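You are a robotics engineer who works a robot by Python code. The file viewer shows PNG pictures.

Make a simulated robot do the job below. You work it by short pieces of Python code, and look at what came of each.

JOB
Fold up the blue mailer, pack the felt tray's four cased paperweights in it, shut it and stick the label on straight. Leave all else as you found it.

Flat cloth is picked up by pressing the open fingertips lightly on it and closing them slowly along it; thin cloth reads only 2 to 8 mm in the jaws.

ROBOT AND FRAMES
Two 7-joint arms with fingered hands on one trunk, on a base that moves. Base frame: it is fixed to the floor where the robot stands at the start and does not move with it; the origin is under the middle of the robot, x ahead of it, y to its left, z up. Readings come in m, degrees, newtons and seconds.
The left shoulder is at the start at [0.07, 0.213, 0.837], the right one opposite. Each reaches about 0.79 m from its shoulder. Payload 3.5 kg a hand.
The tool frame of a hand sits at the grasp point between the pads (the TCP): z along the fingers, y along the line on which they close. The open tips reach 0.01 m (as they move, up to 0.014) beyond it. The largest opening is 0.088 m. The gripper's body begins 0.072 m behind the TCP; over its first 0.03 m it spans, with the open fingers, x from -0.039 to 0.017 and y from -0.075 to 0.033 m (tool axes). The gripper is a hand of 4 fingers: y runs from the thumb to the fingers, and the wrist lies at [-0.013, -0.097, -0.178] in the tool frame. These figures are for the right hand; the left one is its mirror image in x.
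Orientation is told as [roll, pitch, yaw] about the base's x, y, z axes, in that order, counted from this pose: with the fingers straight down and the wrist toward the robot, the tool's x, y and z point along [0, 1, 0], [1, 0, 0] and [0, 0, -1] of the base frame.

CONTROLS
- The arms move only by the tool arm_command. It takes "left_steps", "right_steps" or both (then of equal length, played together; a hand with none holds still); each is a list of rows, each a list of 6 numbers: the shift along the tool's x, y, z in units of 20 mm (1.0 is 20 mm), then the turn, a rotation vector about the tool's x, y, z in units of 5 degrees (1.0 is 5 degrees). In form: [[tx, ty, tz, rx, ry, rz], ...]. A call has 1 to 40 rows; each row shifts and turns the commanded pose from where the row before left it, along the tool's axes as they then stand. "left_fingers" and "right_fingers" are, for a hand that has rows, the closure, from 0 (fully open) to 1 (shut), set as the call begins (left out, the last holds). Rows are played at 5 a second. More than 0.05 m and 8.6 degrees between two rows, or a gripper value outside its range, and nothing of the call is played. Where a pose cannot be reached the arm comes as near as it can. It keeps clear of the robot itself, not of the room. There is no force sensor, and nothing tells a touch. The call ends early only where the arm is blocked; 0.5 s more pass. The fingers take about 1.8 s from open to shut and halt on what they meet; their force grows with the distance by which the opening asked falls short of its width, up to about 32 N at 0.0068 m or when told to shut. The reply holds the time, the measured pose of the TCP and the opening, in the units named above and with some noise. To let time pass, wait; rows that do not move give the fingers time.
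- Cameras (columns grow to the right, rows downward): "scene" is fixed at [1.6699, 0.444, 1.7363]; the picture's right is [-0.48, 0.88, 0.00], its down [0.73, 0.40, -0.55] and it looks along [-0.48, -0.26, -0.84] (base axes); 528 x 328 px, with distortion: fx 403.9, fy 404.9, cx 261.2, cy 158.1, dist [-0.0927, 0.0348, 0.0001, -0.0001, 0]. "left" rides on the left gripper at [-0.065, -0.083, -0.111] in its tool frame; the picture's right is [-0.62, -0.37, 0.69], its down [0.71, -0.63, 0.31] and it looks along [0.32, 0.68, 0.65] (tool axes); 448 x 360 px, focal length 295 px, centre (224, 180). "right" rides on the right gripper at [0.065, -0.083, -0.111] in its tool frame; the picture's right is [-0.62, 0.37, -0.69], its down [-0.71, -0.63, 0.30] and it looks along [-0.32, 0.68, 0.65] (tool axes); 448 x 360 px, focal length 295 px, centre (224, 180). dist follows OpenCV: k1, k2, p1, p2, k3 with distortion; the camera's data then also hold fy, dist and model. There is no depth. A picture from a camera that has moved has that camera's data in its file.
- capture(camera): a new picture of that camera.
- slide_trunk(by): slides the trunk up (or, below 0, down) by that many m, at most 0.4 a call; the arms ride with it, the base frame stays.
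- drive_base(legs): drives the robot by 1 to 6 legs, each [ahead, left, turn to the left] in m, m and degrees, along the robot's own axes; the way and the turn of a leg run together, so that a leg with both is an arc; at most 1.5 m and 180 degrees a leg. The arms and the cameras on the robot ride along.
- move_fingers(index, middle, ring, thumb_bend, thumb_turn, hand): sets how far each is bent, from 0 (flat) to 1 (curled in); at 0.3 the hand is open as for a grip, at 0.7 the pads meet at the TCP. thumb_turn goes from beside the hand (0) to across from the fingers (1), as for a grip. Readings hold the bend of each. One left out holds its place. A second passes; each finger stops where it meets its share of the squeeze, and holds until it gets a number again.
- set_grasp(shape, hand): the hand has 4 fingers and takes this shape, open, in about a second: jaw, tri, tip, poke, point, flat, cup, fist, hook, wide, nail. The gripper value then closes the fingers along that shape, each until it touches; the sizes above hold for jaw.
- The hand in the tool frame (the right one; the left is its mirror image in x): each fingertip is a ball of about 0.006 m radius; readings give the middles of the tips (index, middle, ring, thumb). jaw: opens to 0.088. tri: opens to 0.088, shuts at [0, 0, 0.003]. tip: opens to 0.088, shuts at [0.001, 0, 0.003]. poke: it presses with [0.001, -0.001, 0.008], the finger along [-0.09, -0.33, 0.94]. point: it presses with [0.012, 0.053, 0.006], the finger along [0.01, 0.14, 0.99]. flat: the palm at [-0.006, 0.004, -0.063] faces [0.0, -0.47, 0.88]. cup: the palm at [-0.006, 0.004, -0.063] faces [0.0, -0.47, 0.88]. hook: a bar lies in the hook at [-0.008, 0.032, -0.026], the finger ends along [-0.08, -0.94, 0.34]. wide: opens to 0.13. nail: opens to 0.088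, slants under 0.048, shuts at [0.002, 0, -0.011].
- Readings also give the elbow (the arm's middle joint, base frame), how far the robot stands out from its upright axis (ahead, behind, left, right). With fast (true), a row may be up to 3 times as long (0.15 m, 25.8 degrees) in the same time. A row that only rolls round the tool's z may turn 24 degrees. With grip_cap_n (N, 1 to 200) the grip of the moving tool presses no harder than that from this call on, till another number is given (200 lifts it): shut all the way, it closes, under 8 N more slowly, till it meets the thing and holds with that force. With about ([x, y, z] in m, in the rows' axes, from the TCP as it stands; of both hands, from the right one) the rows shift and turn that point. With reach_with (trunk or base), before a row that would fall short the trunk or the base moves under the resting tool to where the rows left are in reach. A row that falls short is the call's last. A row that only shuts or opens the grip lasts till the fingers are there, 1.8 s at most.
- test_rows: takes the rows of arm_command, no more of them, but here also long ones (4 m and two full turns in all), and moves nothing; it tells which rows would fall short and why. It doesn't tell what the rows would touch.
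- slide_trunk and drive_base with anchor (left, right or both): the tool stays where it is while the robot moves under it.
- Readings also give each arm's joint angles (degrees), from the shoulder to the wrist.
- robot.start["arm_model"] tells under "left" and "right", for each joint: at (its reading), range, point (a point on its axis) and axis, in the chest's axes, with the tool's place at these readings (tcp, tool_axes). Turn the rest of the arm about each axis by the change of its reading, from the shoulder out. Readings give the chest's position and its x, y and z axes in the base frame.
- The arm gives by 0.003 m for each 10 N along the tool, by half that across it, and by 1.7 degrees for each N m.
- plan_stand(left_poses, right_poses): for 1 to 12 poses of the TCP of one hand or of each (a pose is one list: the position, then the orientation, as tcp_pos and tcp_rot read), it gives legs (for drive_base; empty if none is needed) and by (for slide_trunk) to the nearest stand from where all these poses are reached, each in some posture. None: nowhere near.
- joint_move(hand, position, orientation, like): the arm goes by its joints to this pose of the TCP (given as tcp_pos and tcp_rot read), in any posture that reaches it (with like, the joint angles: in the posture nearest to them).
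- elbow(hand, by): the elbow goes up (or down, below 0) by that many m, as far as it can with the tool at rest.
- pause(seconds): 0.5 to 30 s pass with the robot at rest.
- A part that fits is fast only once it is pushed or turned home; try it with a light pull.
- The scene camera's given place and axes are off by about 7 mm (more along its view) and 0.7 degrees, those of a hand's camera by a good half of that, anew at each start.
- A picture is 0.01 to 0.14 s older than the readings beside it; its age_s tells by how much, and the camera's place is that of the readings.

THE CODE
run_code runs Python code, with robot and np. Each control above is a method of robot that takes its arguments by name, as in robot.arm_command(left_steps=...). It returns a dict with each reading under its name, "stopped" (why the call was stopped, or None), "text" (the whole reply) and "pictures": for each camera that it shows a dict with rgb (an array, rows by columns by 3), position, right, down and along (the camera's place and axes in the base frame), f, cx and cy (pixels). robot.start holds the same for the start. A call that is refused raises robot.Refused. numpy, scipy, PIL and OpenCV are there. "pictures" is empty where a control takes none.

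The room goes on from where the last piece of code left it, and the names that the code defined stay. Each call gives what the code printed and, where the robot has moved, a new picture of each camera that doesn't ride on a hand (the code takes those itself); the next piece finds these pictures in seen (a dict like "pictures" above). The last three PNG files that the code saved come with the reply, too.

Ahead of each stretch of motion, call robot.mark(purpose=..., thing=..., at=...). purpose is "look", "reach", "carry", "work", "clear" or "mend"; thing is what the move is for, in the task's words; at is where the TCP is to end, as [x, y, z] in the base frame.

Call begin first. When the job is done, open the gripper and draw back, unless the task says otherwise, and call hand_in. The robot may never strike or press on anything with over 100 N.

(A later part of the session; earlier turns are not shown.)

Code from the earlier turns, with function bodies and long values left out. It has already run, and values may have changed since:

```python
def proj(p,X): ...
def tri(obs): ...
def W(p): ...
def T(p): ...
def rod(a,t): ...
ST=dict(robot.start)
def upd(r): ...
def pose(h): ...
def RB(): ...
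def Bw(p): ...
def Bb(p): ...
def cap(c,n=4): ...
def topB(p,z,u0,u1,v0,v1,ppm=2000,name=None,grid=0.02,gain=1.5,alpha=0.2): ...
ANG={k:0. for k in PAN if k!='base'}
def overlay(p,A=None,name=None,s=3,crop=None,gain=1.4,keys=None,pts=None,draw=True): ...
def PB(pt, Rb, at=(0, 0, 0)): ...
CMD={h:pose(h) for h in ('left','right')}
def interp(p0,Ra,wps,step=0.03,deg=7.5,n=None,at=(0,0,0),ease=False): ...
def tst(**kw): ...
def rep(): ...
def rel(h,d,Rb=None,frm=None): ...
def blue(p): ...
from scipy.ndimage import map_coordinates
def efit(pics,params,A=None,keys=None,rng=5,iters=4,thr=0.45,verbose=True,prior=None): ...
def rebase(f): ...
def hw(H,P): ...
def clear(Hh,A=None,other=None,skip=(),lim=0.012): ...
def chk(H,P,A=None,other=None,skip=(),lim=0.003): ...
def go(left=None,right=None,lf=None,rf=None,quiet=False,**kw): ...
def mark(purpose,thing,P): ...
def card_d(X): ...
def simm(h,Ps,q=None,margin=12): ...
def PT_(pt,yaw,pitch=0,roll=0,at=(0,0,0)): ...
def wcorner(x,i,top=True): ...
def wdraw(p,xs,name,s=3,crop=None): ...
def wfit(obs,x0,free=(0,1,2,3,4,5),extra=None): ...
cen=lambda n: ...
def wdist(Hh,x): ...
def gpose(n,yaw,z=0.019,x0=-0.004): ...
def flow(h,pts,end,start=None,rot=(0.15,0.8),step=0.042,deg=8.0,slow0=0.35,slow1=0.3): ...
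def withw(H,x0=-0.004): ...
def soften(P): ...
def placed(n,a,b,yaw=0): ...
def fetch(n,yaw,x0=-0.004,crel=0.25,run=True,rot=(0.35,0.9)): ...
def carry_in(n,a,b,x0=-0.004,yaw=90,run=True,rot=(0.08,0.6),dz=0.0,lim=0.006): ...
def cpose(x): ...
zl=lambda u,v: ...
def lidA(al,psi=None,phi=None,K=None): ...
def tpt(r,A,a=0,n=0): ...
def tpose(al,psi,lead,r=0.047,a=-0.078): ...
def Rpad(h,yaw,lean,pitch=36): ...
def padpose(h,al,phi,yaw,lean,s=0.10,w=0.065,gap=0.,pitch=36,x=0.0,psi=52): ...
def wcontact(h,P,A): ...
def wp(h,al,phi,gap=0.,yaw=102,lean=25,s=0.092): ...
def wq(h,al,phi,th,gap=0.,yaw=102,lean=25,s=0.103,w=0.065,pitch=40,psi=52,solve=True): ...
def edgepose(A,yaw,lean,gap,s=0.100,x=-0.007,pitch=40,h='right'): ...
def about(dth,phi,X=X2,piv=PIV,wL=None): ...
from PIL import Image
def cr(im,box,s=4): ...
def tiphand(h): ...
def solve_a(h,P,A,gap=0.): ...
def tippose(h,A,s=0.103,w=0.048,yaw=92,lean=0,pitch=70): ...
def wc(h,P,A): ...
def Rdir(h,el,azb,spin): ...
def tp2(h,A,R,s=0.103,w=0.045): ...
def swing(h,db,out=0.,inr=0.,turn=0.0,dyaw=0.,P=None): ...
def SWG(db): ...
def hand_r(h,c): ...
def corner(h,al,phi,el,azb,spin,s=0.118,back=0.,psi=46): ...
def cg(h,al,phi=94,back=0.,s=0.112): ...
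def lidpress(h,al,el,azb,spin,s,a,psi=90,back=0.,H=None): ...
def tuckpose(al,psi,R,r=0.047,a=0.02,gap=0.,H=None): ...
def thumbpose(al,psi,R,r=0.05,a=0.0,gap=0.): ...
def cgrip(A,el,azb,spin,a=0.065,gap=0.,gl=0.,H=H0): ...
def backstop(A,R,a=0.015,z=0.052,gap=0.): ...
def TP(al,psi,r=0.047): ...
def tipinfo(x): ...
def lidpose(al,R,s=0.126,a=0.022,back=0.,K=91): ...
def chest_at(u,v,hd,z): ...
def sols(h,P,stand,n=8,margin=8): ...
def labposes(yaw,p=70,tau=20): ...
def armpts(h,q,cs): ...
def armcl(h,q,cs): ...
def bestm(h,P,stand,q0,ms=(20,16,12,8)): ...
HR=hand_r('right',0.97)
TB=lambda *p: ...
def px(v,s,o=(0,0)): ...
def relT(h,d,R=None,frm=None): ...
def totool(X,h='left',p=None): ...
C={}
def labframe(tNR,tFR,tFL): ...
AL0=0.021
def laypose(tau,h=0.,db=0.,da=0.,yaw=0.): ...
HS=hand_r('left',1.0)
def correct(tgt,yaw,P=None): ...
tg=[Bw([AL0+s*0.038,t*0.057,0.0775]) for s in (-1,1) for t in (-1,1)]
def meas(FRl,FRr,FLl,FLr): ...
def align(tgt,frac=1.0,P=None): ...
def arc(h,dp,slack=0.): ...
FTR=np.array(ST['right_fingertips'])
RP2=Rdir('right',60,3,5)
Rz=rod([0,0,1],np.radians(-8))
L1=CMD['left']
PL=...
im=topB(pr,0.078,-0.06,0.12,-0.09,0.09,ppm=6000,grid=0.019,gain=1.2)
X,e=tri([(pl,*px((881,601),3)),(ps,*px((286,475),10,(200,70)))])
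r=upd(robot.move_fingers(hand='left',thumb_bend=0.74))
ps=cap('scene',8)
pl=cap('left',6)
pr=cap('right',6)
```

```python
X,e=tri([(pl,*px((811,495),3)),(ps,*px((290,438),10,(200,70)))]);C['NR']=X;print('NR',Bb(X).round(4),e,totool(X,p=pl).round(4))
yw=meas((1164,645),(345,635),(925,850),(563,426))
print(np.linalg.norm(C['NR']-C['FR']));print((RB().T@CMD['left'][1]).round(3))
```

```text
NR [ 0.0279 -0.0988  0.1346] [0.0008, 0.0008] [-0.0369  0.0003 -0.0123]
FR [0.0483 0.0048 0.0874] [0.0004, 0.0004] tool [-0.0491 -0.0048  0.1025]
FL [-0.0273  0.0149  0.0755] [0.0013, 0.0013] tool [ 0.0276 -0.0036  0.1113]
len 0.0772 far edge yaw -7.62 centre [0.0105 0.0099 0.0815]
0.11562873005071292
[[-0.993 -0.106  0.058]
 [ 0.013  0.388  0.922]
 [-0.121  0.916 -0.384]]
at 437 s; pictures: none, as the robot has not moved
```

```python
tNR,tFR,tFL=[totool(C[k],p=pl) for k in ('NR','FR','FL')]
RLt,tF=labframe(tNR,tFR,tFL)
def camcard(PL): return [round(float(card_d(T(P[0]+P[1]@[-0.071,-0.094,-0.123])+[0.005,0.008,0])[0]),3) for P in PL]
Ppre=laypose(23,h=0.014,db=-0.001);print(Bb(Ppre[0]),(RB().T@Ppre[1]).round(2),T(Ppre[0]+Ppre[1]@[-0.071,-0.094,-0.123]))
p0=Bb(CMD['left'][0])
PL=flow('left',[p0+[0.001,0.004,0.009],p0+[0.012,0.03,0.013]],Ppre,rot=(0.15,1),step=0.02,deg=5)
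print(len(PL),camcard(PL),chk(HS,PL,lim=0.015))
for P,s in zip(PL,simm('left',PL)): print(round(s[0],4),s[1].round(0),Bb(P[0]+P[1]@tFL).round(3),Bb(P[0]+P[1]@tFR).round(3))
for tau,h in [(23,0),(20,0)]:
    P=laypose(tau,h=h);P2=rel('left',[0,-0.003,-0.01],frm=P);print(Bb(P[0]),clear(hw(HS,P2),lim=0.02),camcard([P,P2]),simm('left',PL+[P,P2])[-1][:2])
tst(left=PL)
```

```text
[ 0.02160314 -0.04318745  0.13304353] [[-0.99 -0.02 -0.11]
 [-0.11  0.35  0.93]
 [ 0.02  0.94 -0.35]] [0.69327728 0.20339312 0.08832215]
7 [0.067, 0.064, 0.061, 0.06, 0.059, 0.059, 0.059] {'cam-card': (-3.3, 6)}
0.0001 [   7.   12.  107.   83.  -47.  -19. -153.] [-0.029  0.019  0.081] [0.046 0.01  0.092]
0.0001 [   8.   11.  107.   82.  -47.  -18. -154.] [-0.029  0.027  0.085] [0.047 0.018 0.096]
0.0 [   8.    8.  107.   80.  -48.  -18. -156.] [-0.029  0.037  0.088] [0.047 0.03  0.096]
0.0 [   9.    5.  107.   76.  -50.  -19. -158.] [-0.029  0.046  0.091] [0.048 0.042 0.096]
0.0001 [   9.    2.  106.   72.  -52.  -20. -160.] [-0.027  0.051  0.092] [0.05  0.049 0.094]
0.0 [  10.    0.  105.   70.  -54.  -20. -160.] [-0.022  0.054  0.092] [0.055 0.053 0.093]
0.0 [  10.   -1.  105.   68.  -55.  -21. -160.] [-0.018  0.056  0.091] [0.06  0.056 0.092]
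[ 0.02160314 -0.04218745  0.11904353] {'thumb-F': 12.0, 'thenar-F': 15.4, 'thumb-lid': 12.7, 'thumb-tuck': 14.0, 'cam-card': -3.2} [0.066, 0.069] (np.float64(1.1394662602425152e-05), array([   8.55984543,   -4.50072214,  106.71485125,   59.01055959,  -55.22757209,  -26.54716469, -156.42749675]))
[ 0.02160314 -0.04422574  0.11379552] {'thumb-F': 5.0, 'thenar-F': 10.1, 'thumb-lid': 6.1, 'thenar-lid': 15.9, 'thumb-tuck': 7.3, 'thenar-tuck': 15.7, 'cam-table': 19.8, 'cam-card': -3.2} [0.073, 0.075] (np.float64(2.4463190574721876e-05), array([   7.81948295,   -7.96000452,  109.58845477,   51.34609958,  -56.66657642,  -34.36254234, -152.93147902]))
every row is in reach
at 437 s; pictures: scene
```

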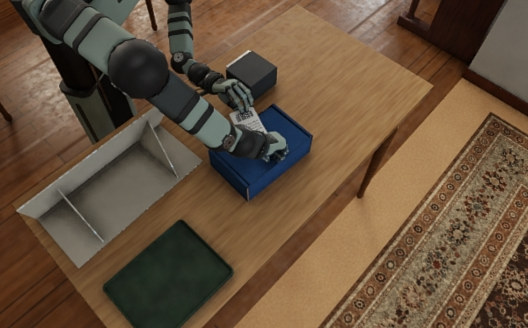

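```python
def futurecam(h,P,p):
    R=pose(h)[1];o=pose(h)[0];q=dict(p);M=P[1]@R.T
    q['position']=P[0]+M@(np.array(p['position'])-o)
    for k in ('right','down','along'): q[k]=M@np.array(p[k])
    return q
Ph2=PB([0.026,0.072,0.108],RP2,FTR[0])
print(proj(futurecam('right',Ph2,pr),np.array(tg+[Bw([-0.017,0.057,0.092])]))*3)
PR=interp(*CMD['right'],[rel('right',[0.001,0.002,0.014]),Ph2],n=4,ease=True)
mark('mend','the label (carry it back over its place on the lid)',PL)
go(left=PL,right=PR)
ps=cap('scene',8);pl=cap('left',6);pr=cap('right',6)
x=efit([ps,pl,pr],['K','da','db','dth'],rng=4,iters=4)
overlay(pl,None,'l.png',3,gain=1.6,pts=tg,keys=['lid']);overlay(pr,None,'r.png',3,gain=1.2,pts=tg,keys=['lid'])
overlay(ps,None,'s.png',10,(200,70,320,190),gain=1.2,draw=False)
```

```text
[[ 151.77370744   49.44441769]
 [ 551.39896315  495.57702706]
 [-293.25527259  204.01739827]
 [ 363.24815385  760.53657357]
 [ 592.96134484  474.46669642]]
left tcp [ 0.0223 -0.0457  0.136 ] err mm [ 0.7 -2.5  3. ] deg [-0.1 -0.  -0.2] gap 0.0001 bend [0.71, 0.7, 0.6, 0.68, 1.0] 
   tips [[27.5, -40.9, 138.7], [13.1, -41.0, 141.3], [-1.5, -41.7, 153.4], [22.9, -46.1, 129.6]] q [10.0, 0.0, 103.1, 70.4, -55.6, -19.3, -160.7] elbow [-0.09 -0.47  0.2 ]
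right tcp [0.0333 0.0763 0.1121] err mm [-0.4 -0.6 -0.7] deg [ 0.   0.  -0.1] gap 0.0031 bend [0.69, 0.69, 0.69, 0.68, 1.0] 
   tips [[26.3, 71.6, 108.6], [26.1, 85.7, 109.6], [26.6, 100.2, 112.8], [40.9, 76.2, 108.4]] q [104.5, 31.1, 17.0, 87.1, -14.3, -10.4, -82.0] elbow [ 0.27 -0.02  0.53]
t 439.1 chest z 1.2722
{'K': (91.9, 0.2), 'da': (0.8, 0.2), 'db': (-1.7, 0.2), 'dth': (-0.7, 0.1)} n [361, 16, 135] med 0.53
at 439 s; pictures: scene, l.png, r.png, s.png
```

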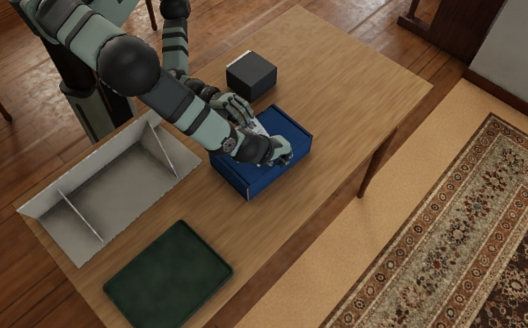

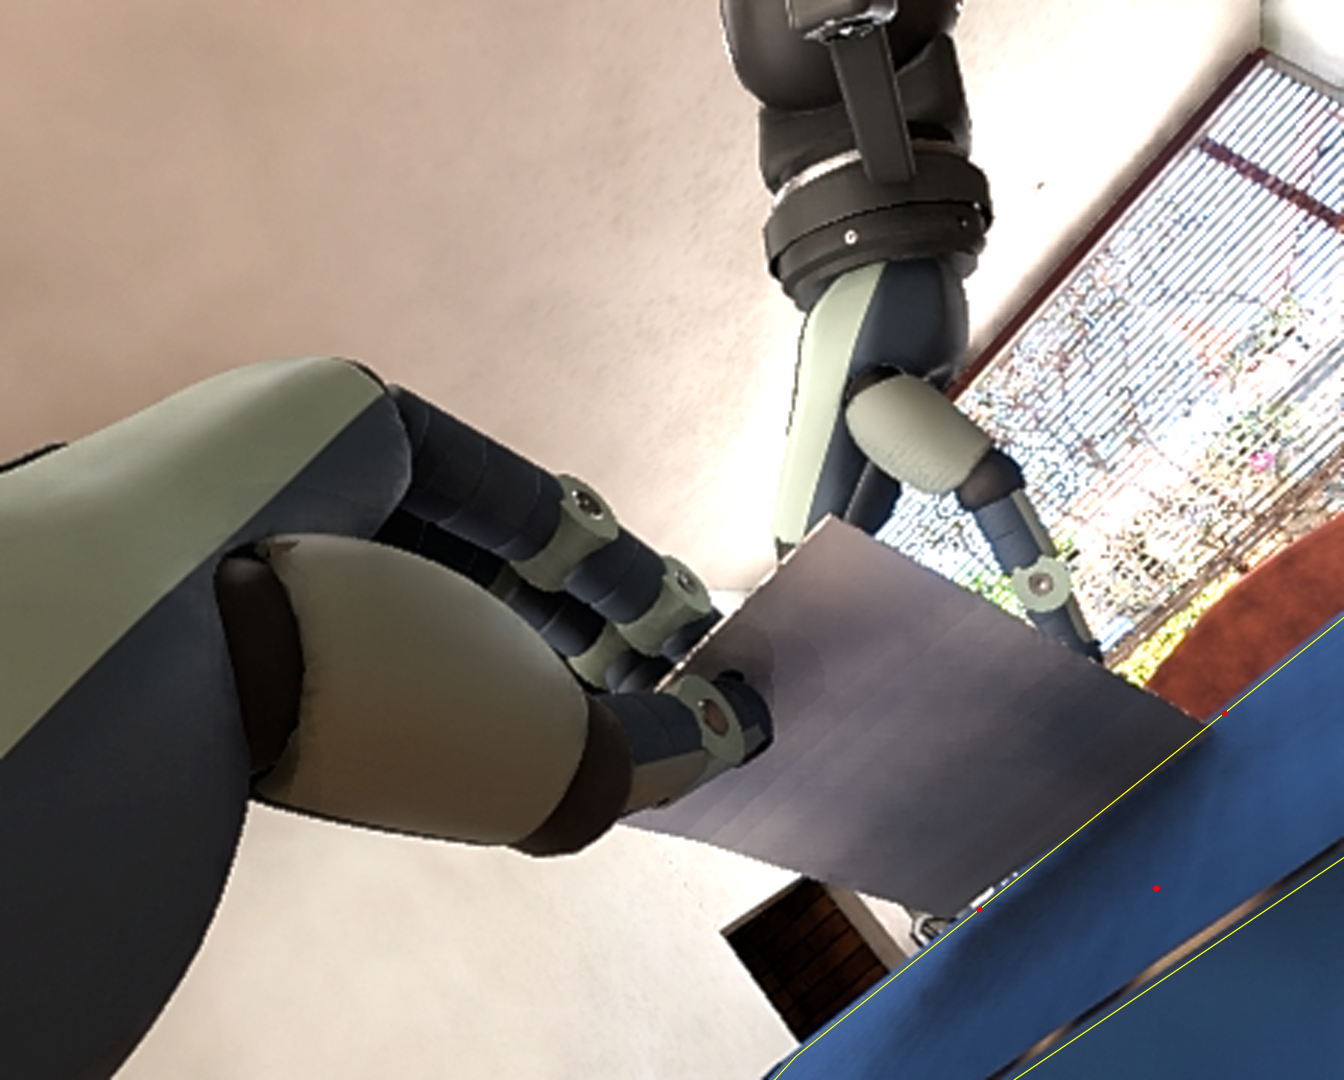

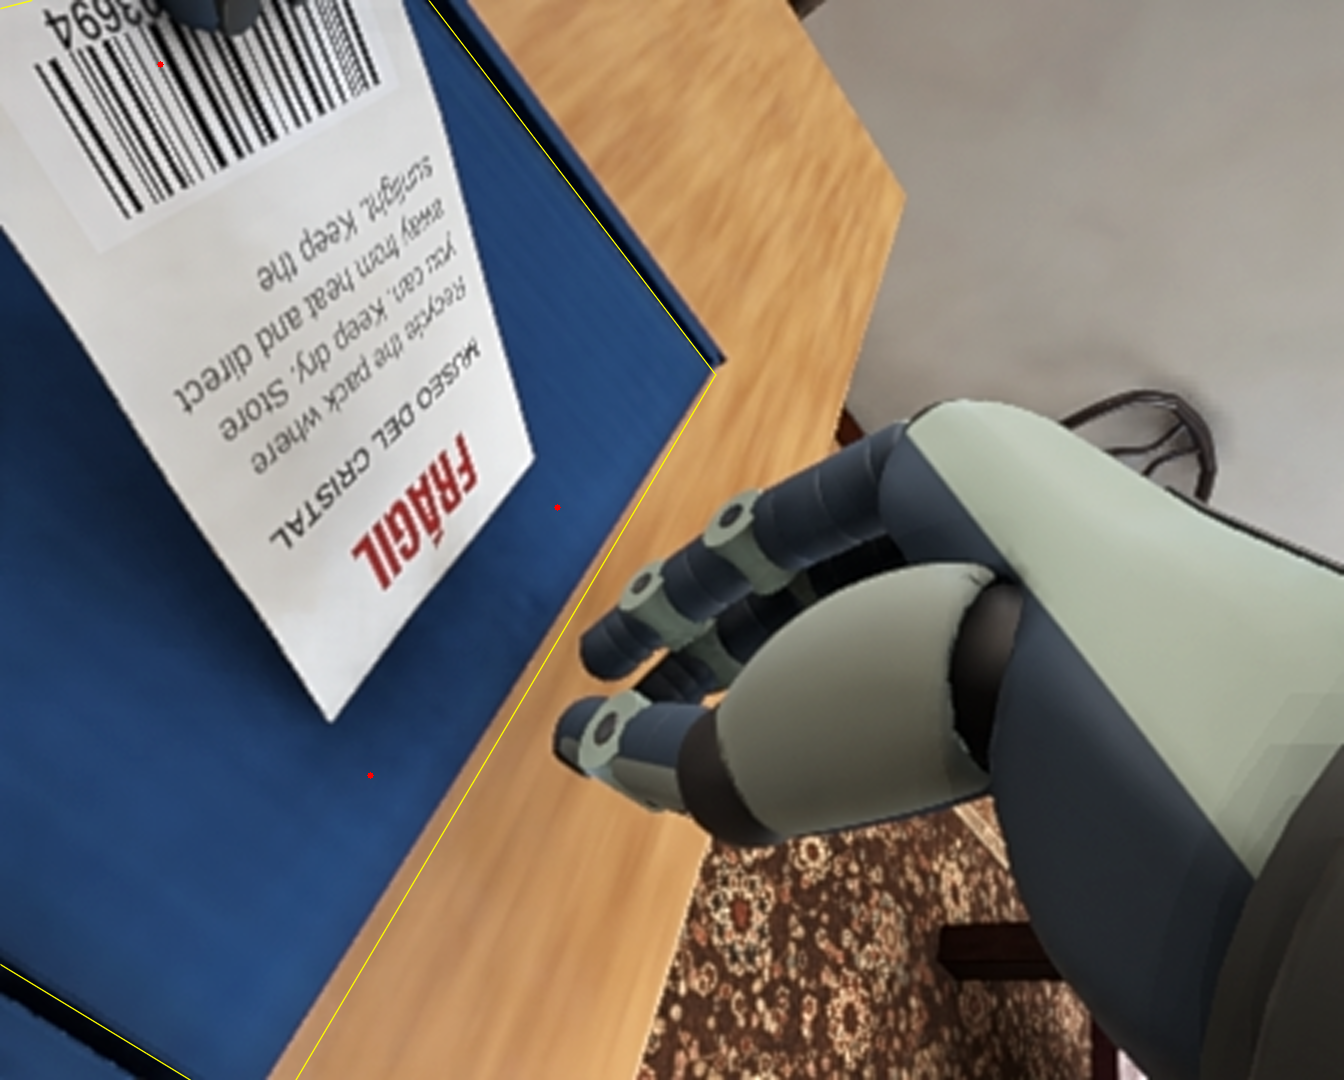

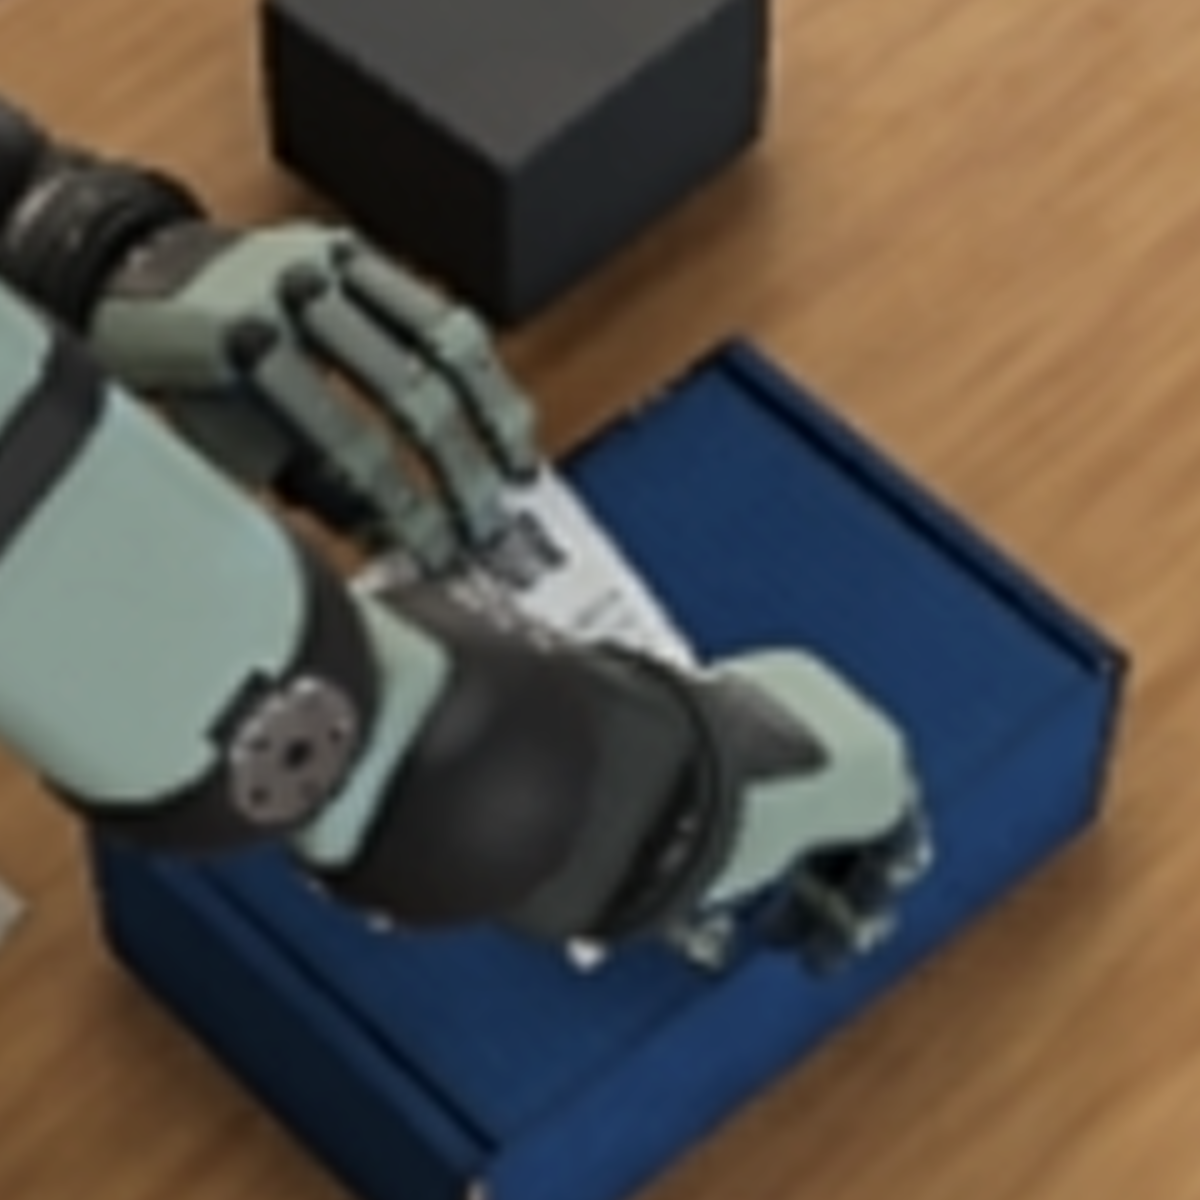

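```python
ps=cap('scene',16)
x=efit([ps,pl,pr],['K','da','db','dth'],A=x,rng=4,iters=4)
for pp in (ps,pr): efit([pp],['da','db','dth'],A=x,rng=3,iters=4)
rebase({k:x[k] for k in ('da','db','dth')});ANG['K']=float(x['K']);ANG['lid']=180.8-ANG['K']
def rear_edge(pr,a0=-0.09,a1=0.09):
    Bm=blue(pr);out=[]
    for a in np.arange(a0,a1,0.004):
        bs=np.arange(0.064,0.084,0.0001);uv=proj(pr,Bw(np.c_[np.full_like(bs,a),bs,np.full_like(bs,0.0772)]))
        if uv.min()<2 or uv[:,0].max()>445 or uv[:,1].max()>357: continue
        v=map_coordinates(Bm,[uv[:,1],uv[:,0]],order=1);hi,lo=np.median(v[:25]),np.median(v[-25:])
        if hi-lo<0.4: continue
        out.append((a,bs[np.argmax(v<(hi+lo)/2)]))
    o=np.array(out);k=np.polyfit(o[:,0],o[:,1],1);return np.degrees(k[0]),k[1],np.std(np.polyval(k,o[:,0])-o[:,1]),len(o)
print('rear edge',rear_edge(pr))
X,e=tri([(pl,*px((830,515),3)),(ps,*px((348,580),10,(200,70)))]);C['NR']=X;print('NR',Bb(X).round(4),e,totool(X,p=pl).round(4))
yw=meas((1213,728),(331,724),(958,917),(535,458))
d=Bb(C['FR'])-Bb(C['NR']);print('long edge',np.linalg.norm(d).round(4),'yaw',np.degrees(np.arctan2(-d[0],d[1])),'slope',np.degrees(np.arctan2(-d[2],np.hypot(d[0],d[1]))))
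overlay(pl,None,'l.png',7,(270,160,440,330),gain=2.4,draw=False)
```

```text
{'K': (91.8, 0.2), 'da': (0.8, 0.2), 'db': (-1.7, 0.2), 'dth': (-0.7, 0.1)} n [361, 15, 135] med 0.52
{'da': (1.8, 0.4), 'db': (-1.7, 0.2), 'dth': (-0.9, 0.2)} n [363] med 0.8
{'da': (0.8, 0.2), 'db': (-1.8, 0.1), 'dth': (-0.7, 0.1)} n [135] med 0.0
rear edge (np.float64(0.03566832123840984), np.float64(0.07318791172595544), np.float64(0.00015238378150018653), 45)
NR [ 0.0549 -0.0435  0.1421] [0.0048, 0.0048] [-0.0322  0.0053 -0.0047]
FR [0.0556 0.048  0.0777] [0.0002, 0.0002] tool [-0.0447 -0.0229  0.1029]
FL [-0.0188  0.0462  0.0808] [0.0012, 0.0012] tool [ 0.0295 -0.0192  0.1086]
len 0.0745 far edge yaw 1.39 centre [0.0184 0.0471 0.0793]
long edge 0.1119 yaw -0.41602040713815774 slope 35.12349868673987
at 439 s; pictures: l.png
```

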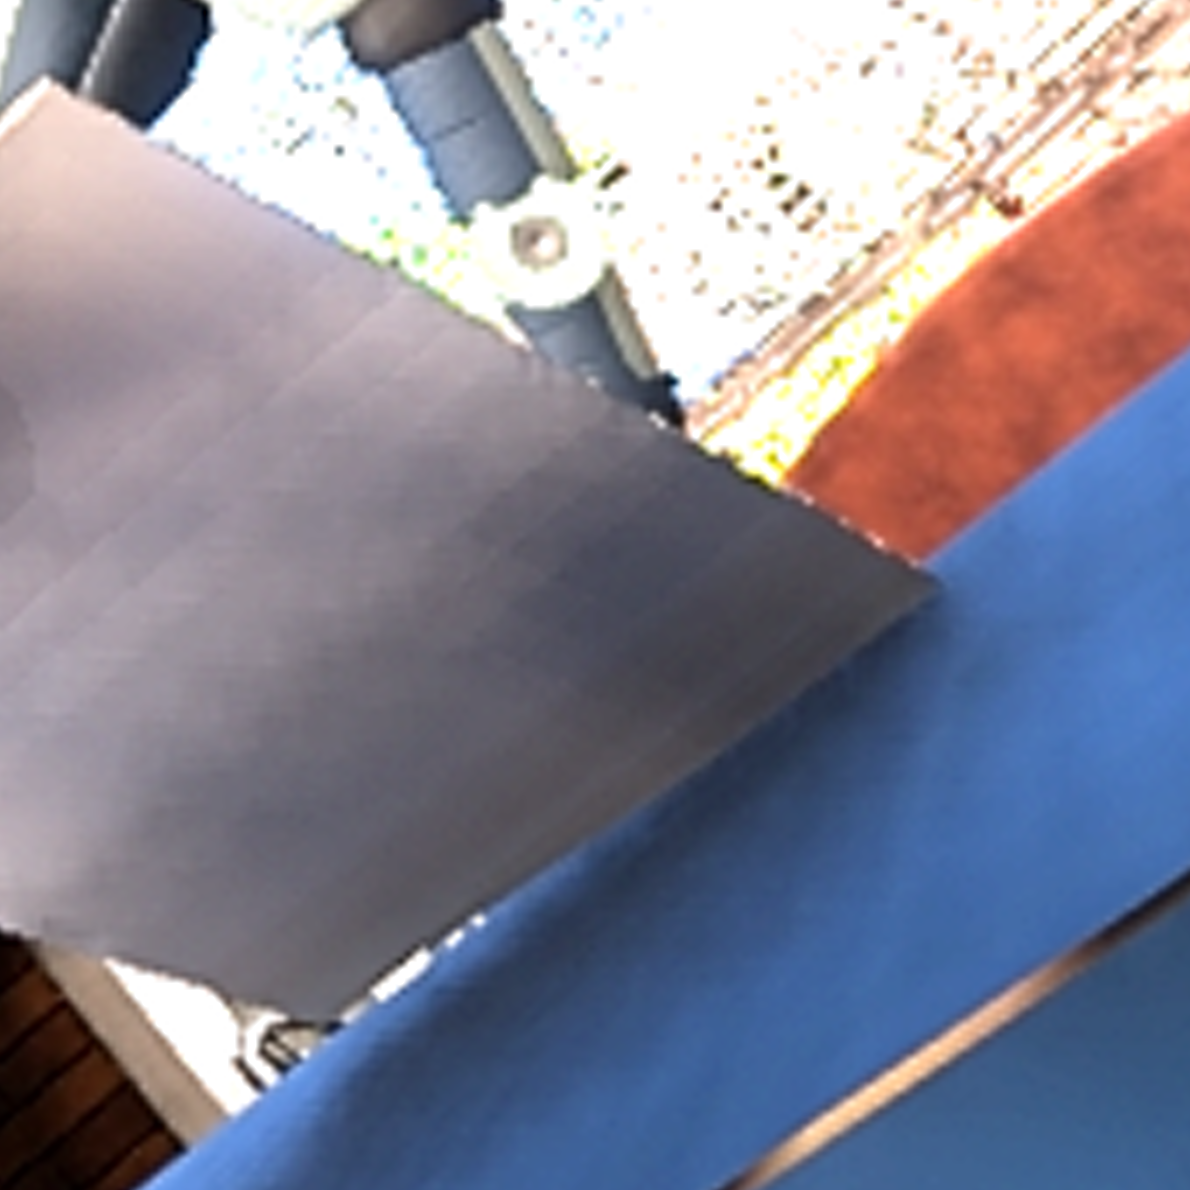

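```python
tg=[Bw([AL0+s*0.038,-0.001+t*0.057,0.077]) for s in (-1,1) for t in (-1,1)]
Lg=(rel('left',[-0.001,0.0005,-0.0245])[0],rod([0,0,1],np.radians(-2.2))@CMD['left'][1])
PL=interp(*CMD['left'],[Lg],n=5,ease=True)
print(camcard(PL),chk(HS,PL,lim=0.02))
mark('mend','the label (lay its far part flat on the lid)',PL)
go(left=PL)
pl=cap('left',6);pr=cap('right',6)
overlay(pl,None,'l.png',3,gain=1.6,pts=tg,keys=['lid']);overlay(pr,None,'r.png',3,gain=1.2,pts=tg,keys=['lid'])
im=topB(pr,0.0772,-0.06,0.12,-0.09,0.09,ppm=6000,grid=0.019,gain=1.2);Image.fromarray(im).save('a.png')
```

```text
[0.061, 0.064, 0.066, 0.069, 0.071] {'cam-card': (-2.2, 0), 'thumb-F': (11.5, 4), 'thenar-F': (13.0, 4), 'thumb-lid': (12.2, 4), 'thenar-lid': (16.1, 4), 'thumb-tuck': (13.5, 4), 'thenar-tuck': (16.6, 4)}
left tcp [ 0.0203 -0.0422  0.1121] err mm [-0.  -1.5  3.6] deg [-0.4 -0.  -0.5] gap 0.0001 bend [0.71, 0.7, 0.6, 0.68, 1.0] 
   tips [[25.6, -37.6, 114.7], [11.2, -37.1, 117.4], [-3.4, -37.4, 129.4], [20.9, -42.7, 105.7]] q [10.3, -1.2, 103.9, 62.9, -54.5, -23.8, -155.7] elbow [-0.08 -0.47  0.21]
right tcp [0.0316 0.0785 0.1119] err mm [-0.5 -0.5 -0.9] deg [ 0.   0.  -0.1] gap 0.0031 bend [0.69, 0.69, 0.69, 0.68, 1.0] 
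   tips [[24.6, 73.7, 108.4], [24.2, 87.8, 109.4], [24.6, 102.3, 112.6], [39.2, 78.5, 108.2]] q [104.5, 31.1, 17.0, 87.1, -14.3, -10.4, -82.0] elbow [ 0.27 -0.01  0.53]
t 440.5 chest z 1.2722
at 440 s; pictures: scene, l.png, r.png, a.png
```

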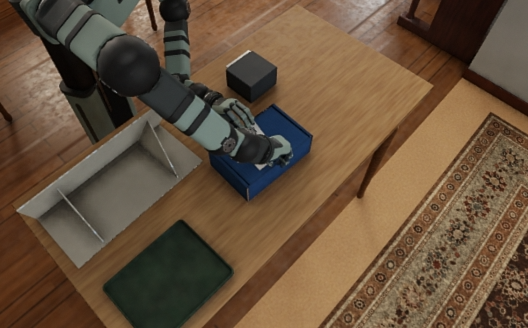

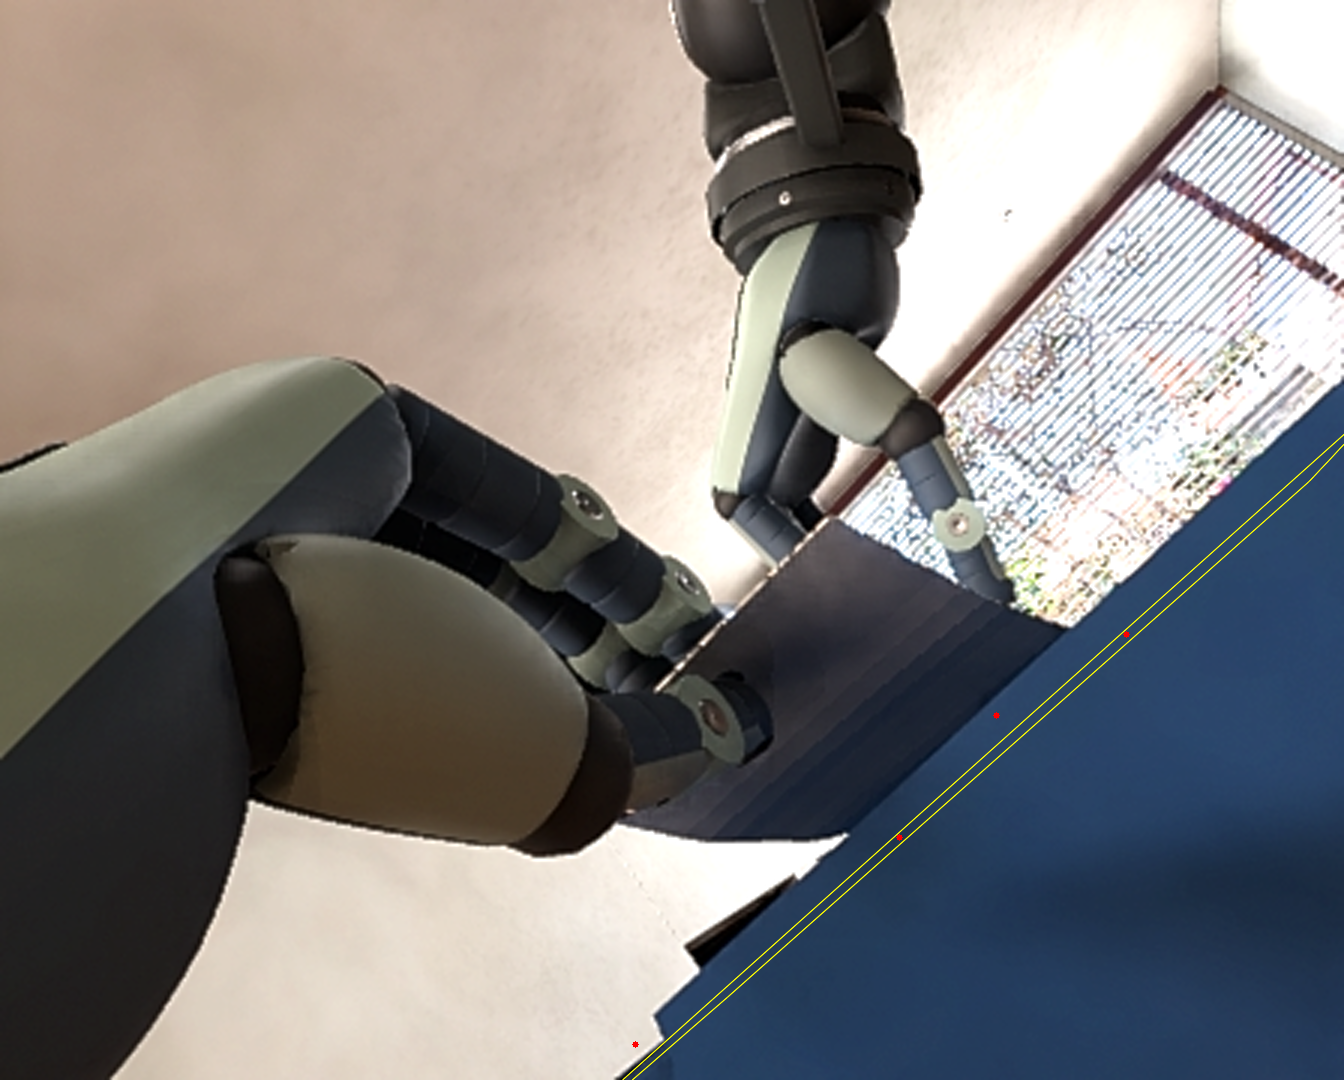

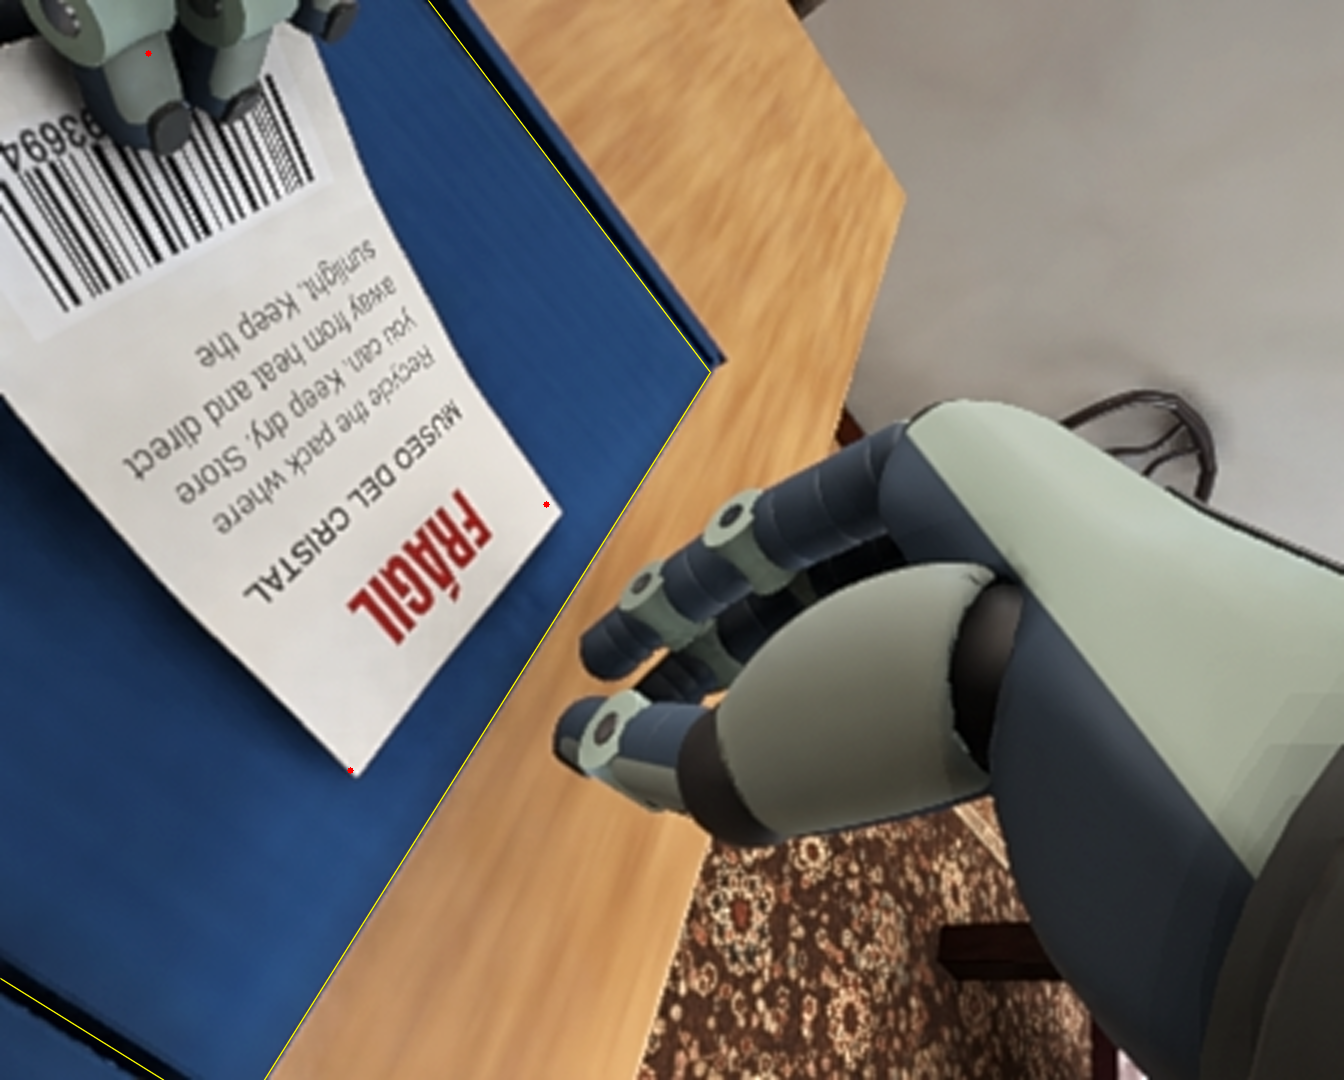

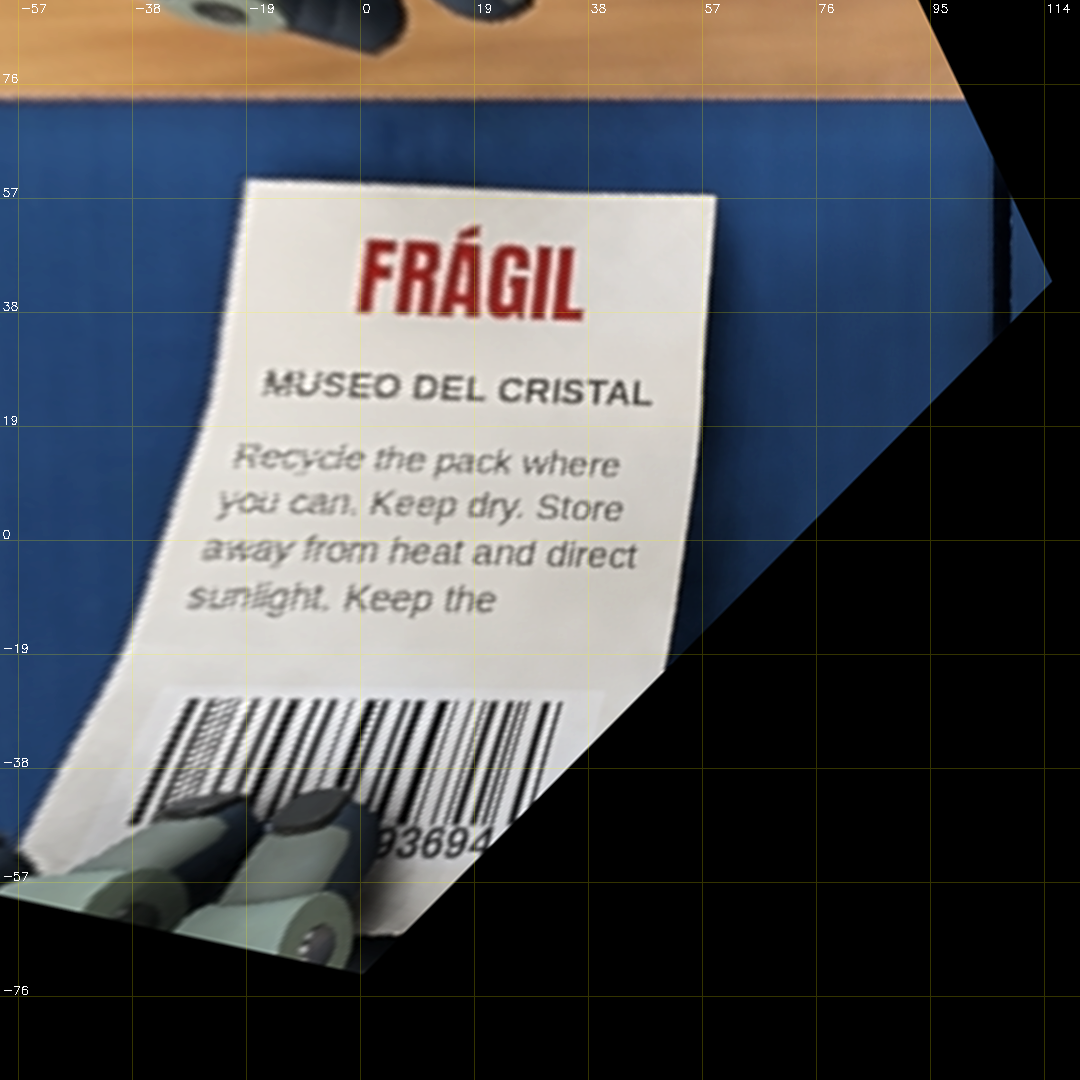

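```python
Rz=rod([0,0,1],np.radians(1.6));c=Bw([0.02,0.058,0.077])
Lg=(c+Rz@(CMD['left'][0]-c)+RB()@[0.0005,-0.0015,0],Rz@CMD['left'][1])
PL=interp(*CMD['left'],[Lg],n=3,ease=True)
Pp=PB([0.0135,0.028,0.077+0.007+0.014],RP2,FTR[0])
PR=flow('right',[Bb(CMD['right'][0])+[-0.005,-0.022,-0.002]],Pp,rot=(0,0.9),step=0.02)
print(camcard(PL),clear(hw(HR,Pp),other=hw(HS,Lg),lim=0.04))
mark('mend','the label (square it, other hand comes to press it)',PL)
go(left=PL,right=PR)
pl=cap('left',6);pr=cap('right',6)
overlay(pl,None,'l.png',3,gain=1.6,pts=tg,keys=['lid','F']);overlay(pr,None,'r.png',3,gain=1.2,pts=tg,keys=['lid'])
im=topB(pr,0.0772,-0.06,0.12,-0.09,0.09,ppm=6000,grid=0.019,gain=1.2);Image.fromarray(im).save('a.png')
```

```text
[0.07, 0.069, 0.069] {'middle-K': 31.6, 'ring-K': 25.6, 'thumb-K': 39.4, 'index-lid': 16.6, 'middle-lid': 15.8, 'ring-lid': 20.0, 'thumb-lid': 16.0}
left tcp [ 0.0232 -0.0432  0.1116] err mm [-0.3 -1.1  3.1] deg [-0.1 -0.2 -0.1] gap 0.0001 bend [0.71, 0.7, 0.6, 0.68, 1.0] 
   tips [[28.4, -38.4, 114.3], [14.0, -38.5, 116.9], [-0.7, -39.3, 128.9], [23.9, -43.6, 105.2]] q [9.4, -3.1, 104.4, 61.2, -56.0, -24.4, -156.1] elbow [-0.07 -0.46  0.21]
right tcp [0.0201 0.0306 0.1018] err mm [-1.1 -2.2 -1. ] deg [-0.1  0.1  0. ] gap 0.0031 bend [0.69, 0.69, 0.69, 0.68, 1.0] 
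   tips [[13.1, 25.9, 98.3], [12.9, 40.0, 99.2], [13.4, 54.5, 102.5], [27.7, 30.6, 98.1]] q [104.6, 29.6, 17.4, 96.0, -13.8, -0.8, -82.3] elbow [ 0.26 -0.02  0.53]
t 442.1 chest z 1.2722
at 442 s; pictures: scene, l.png, r.png, a.png
```

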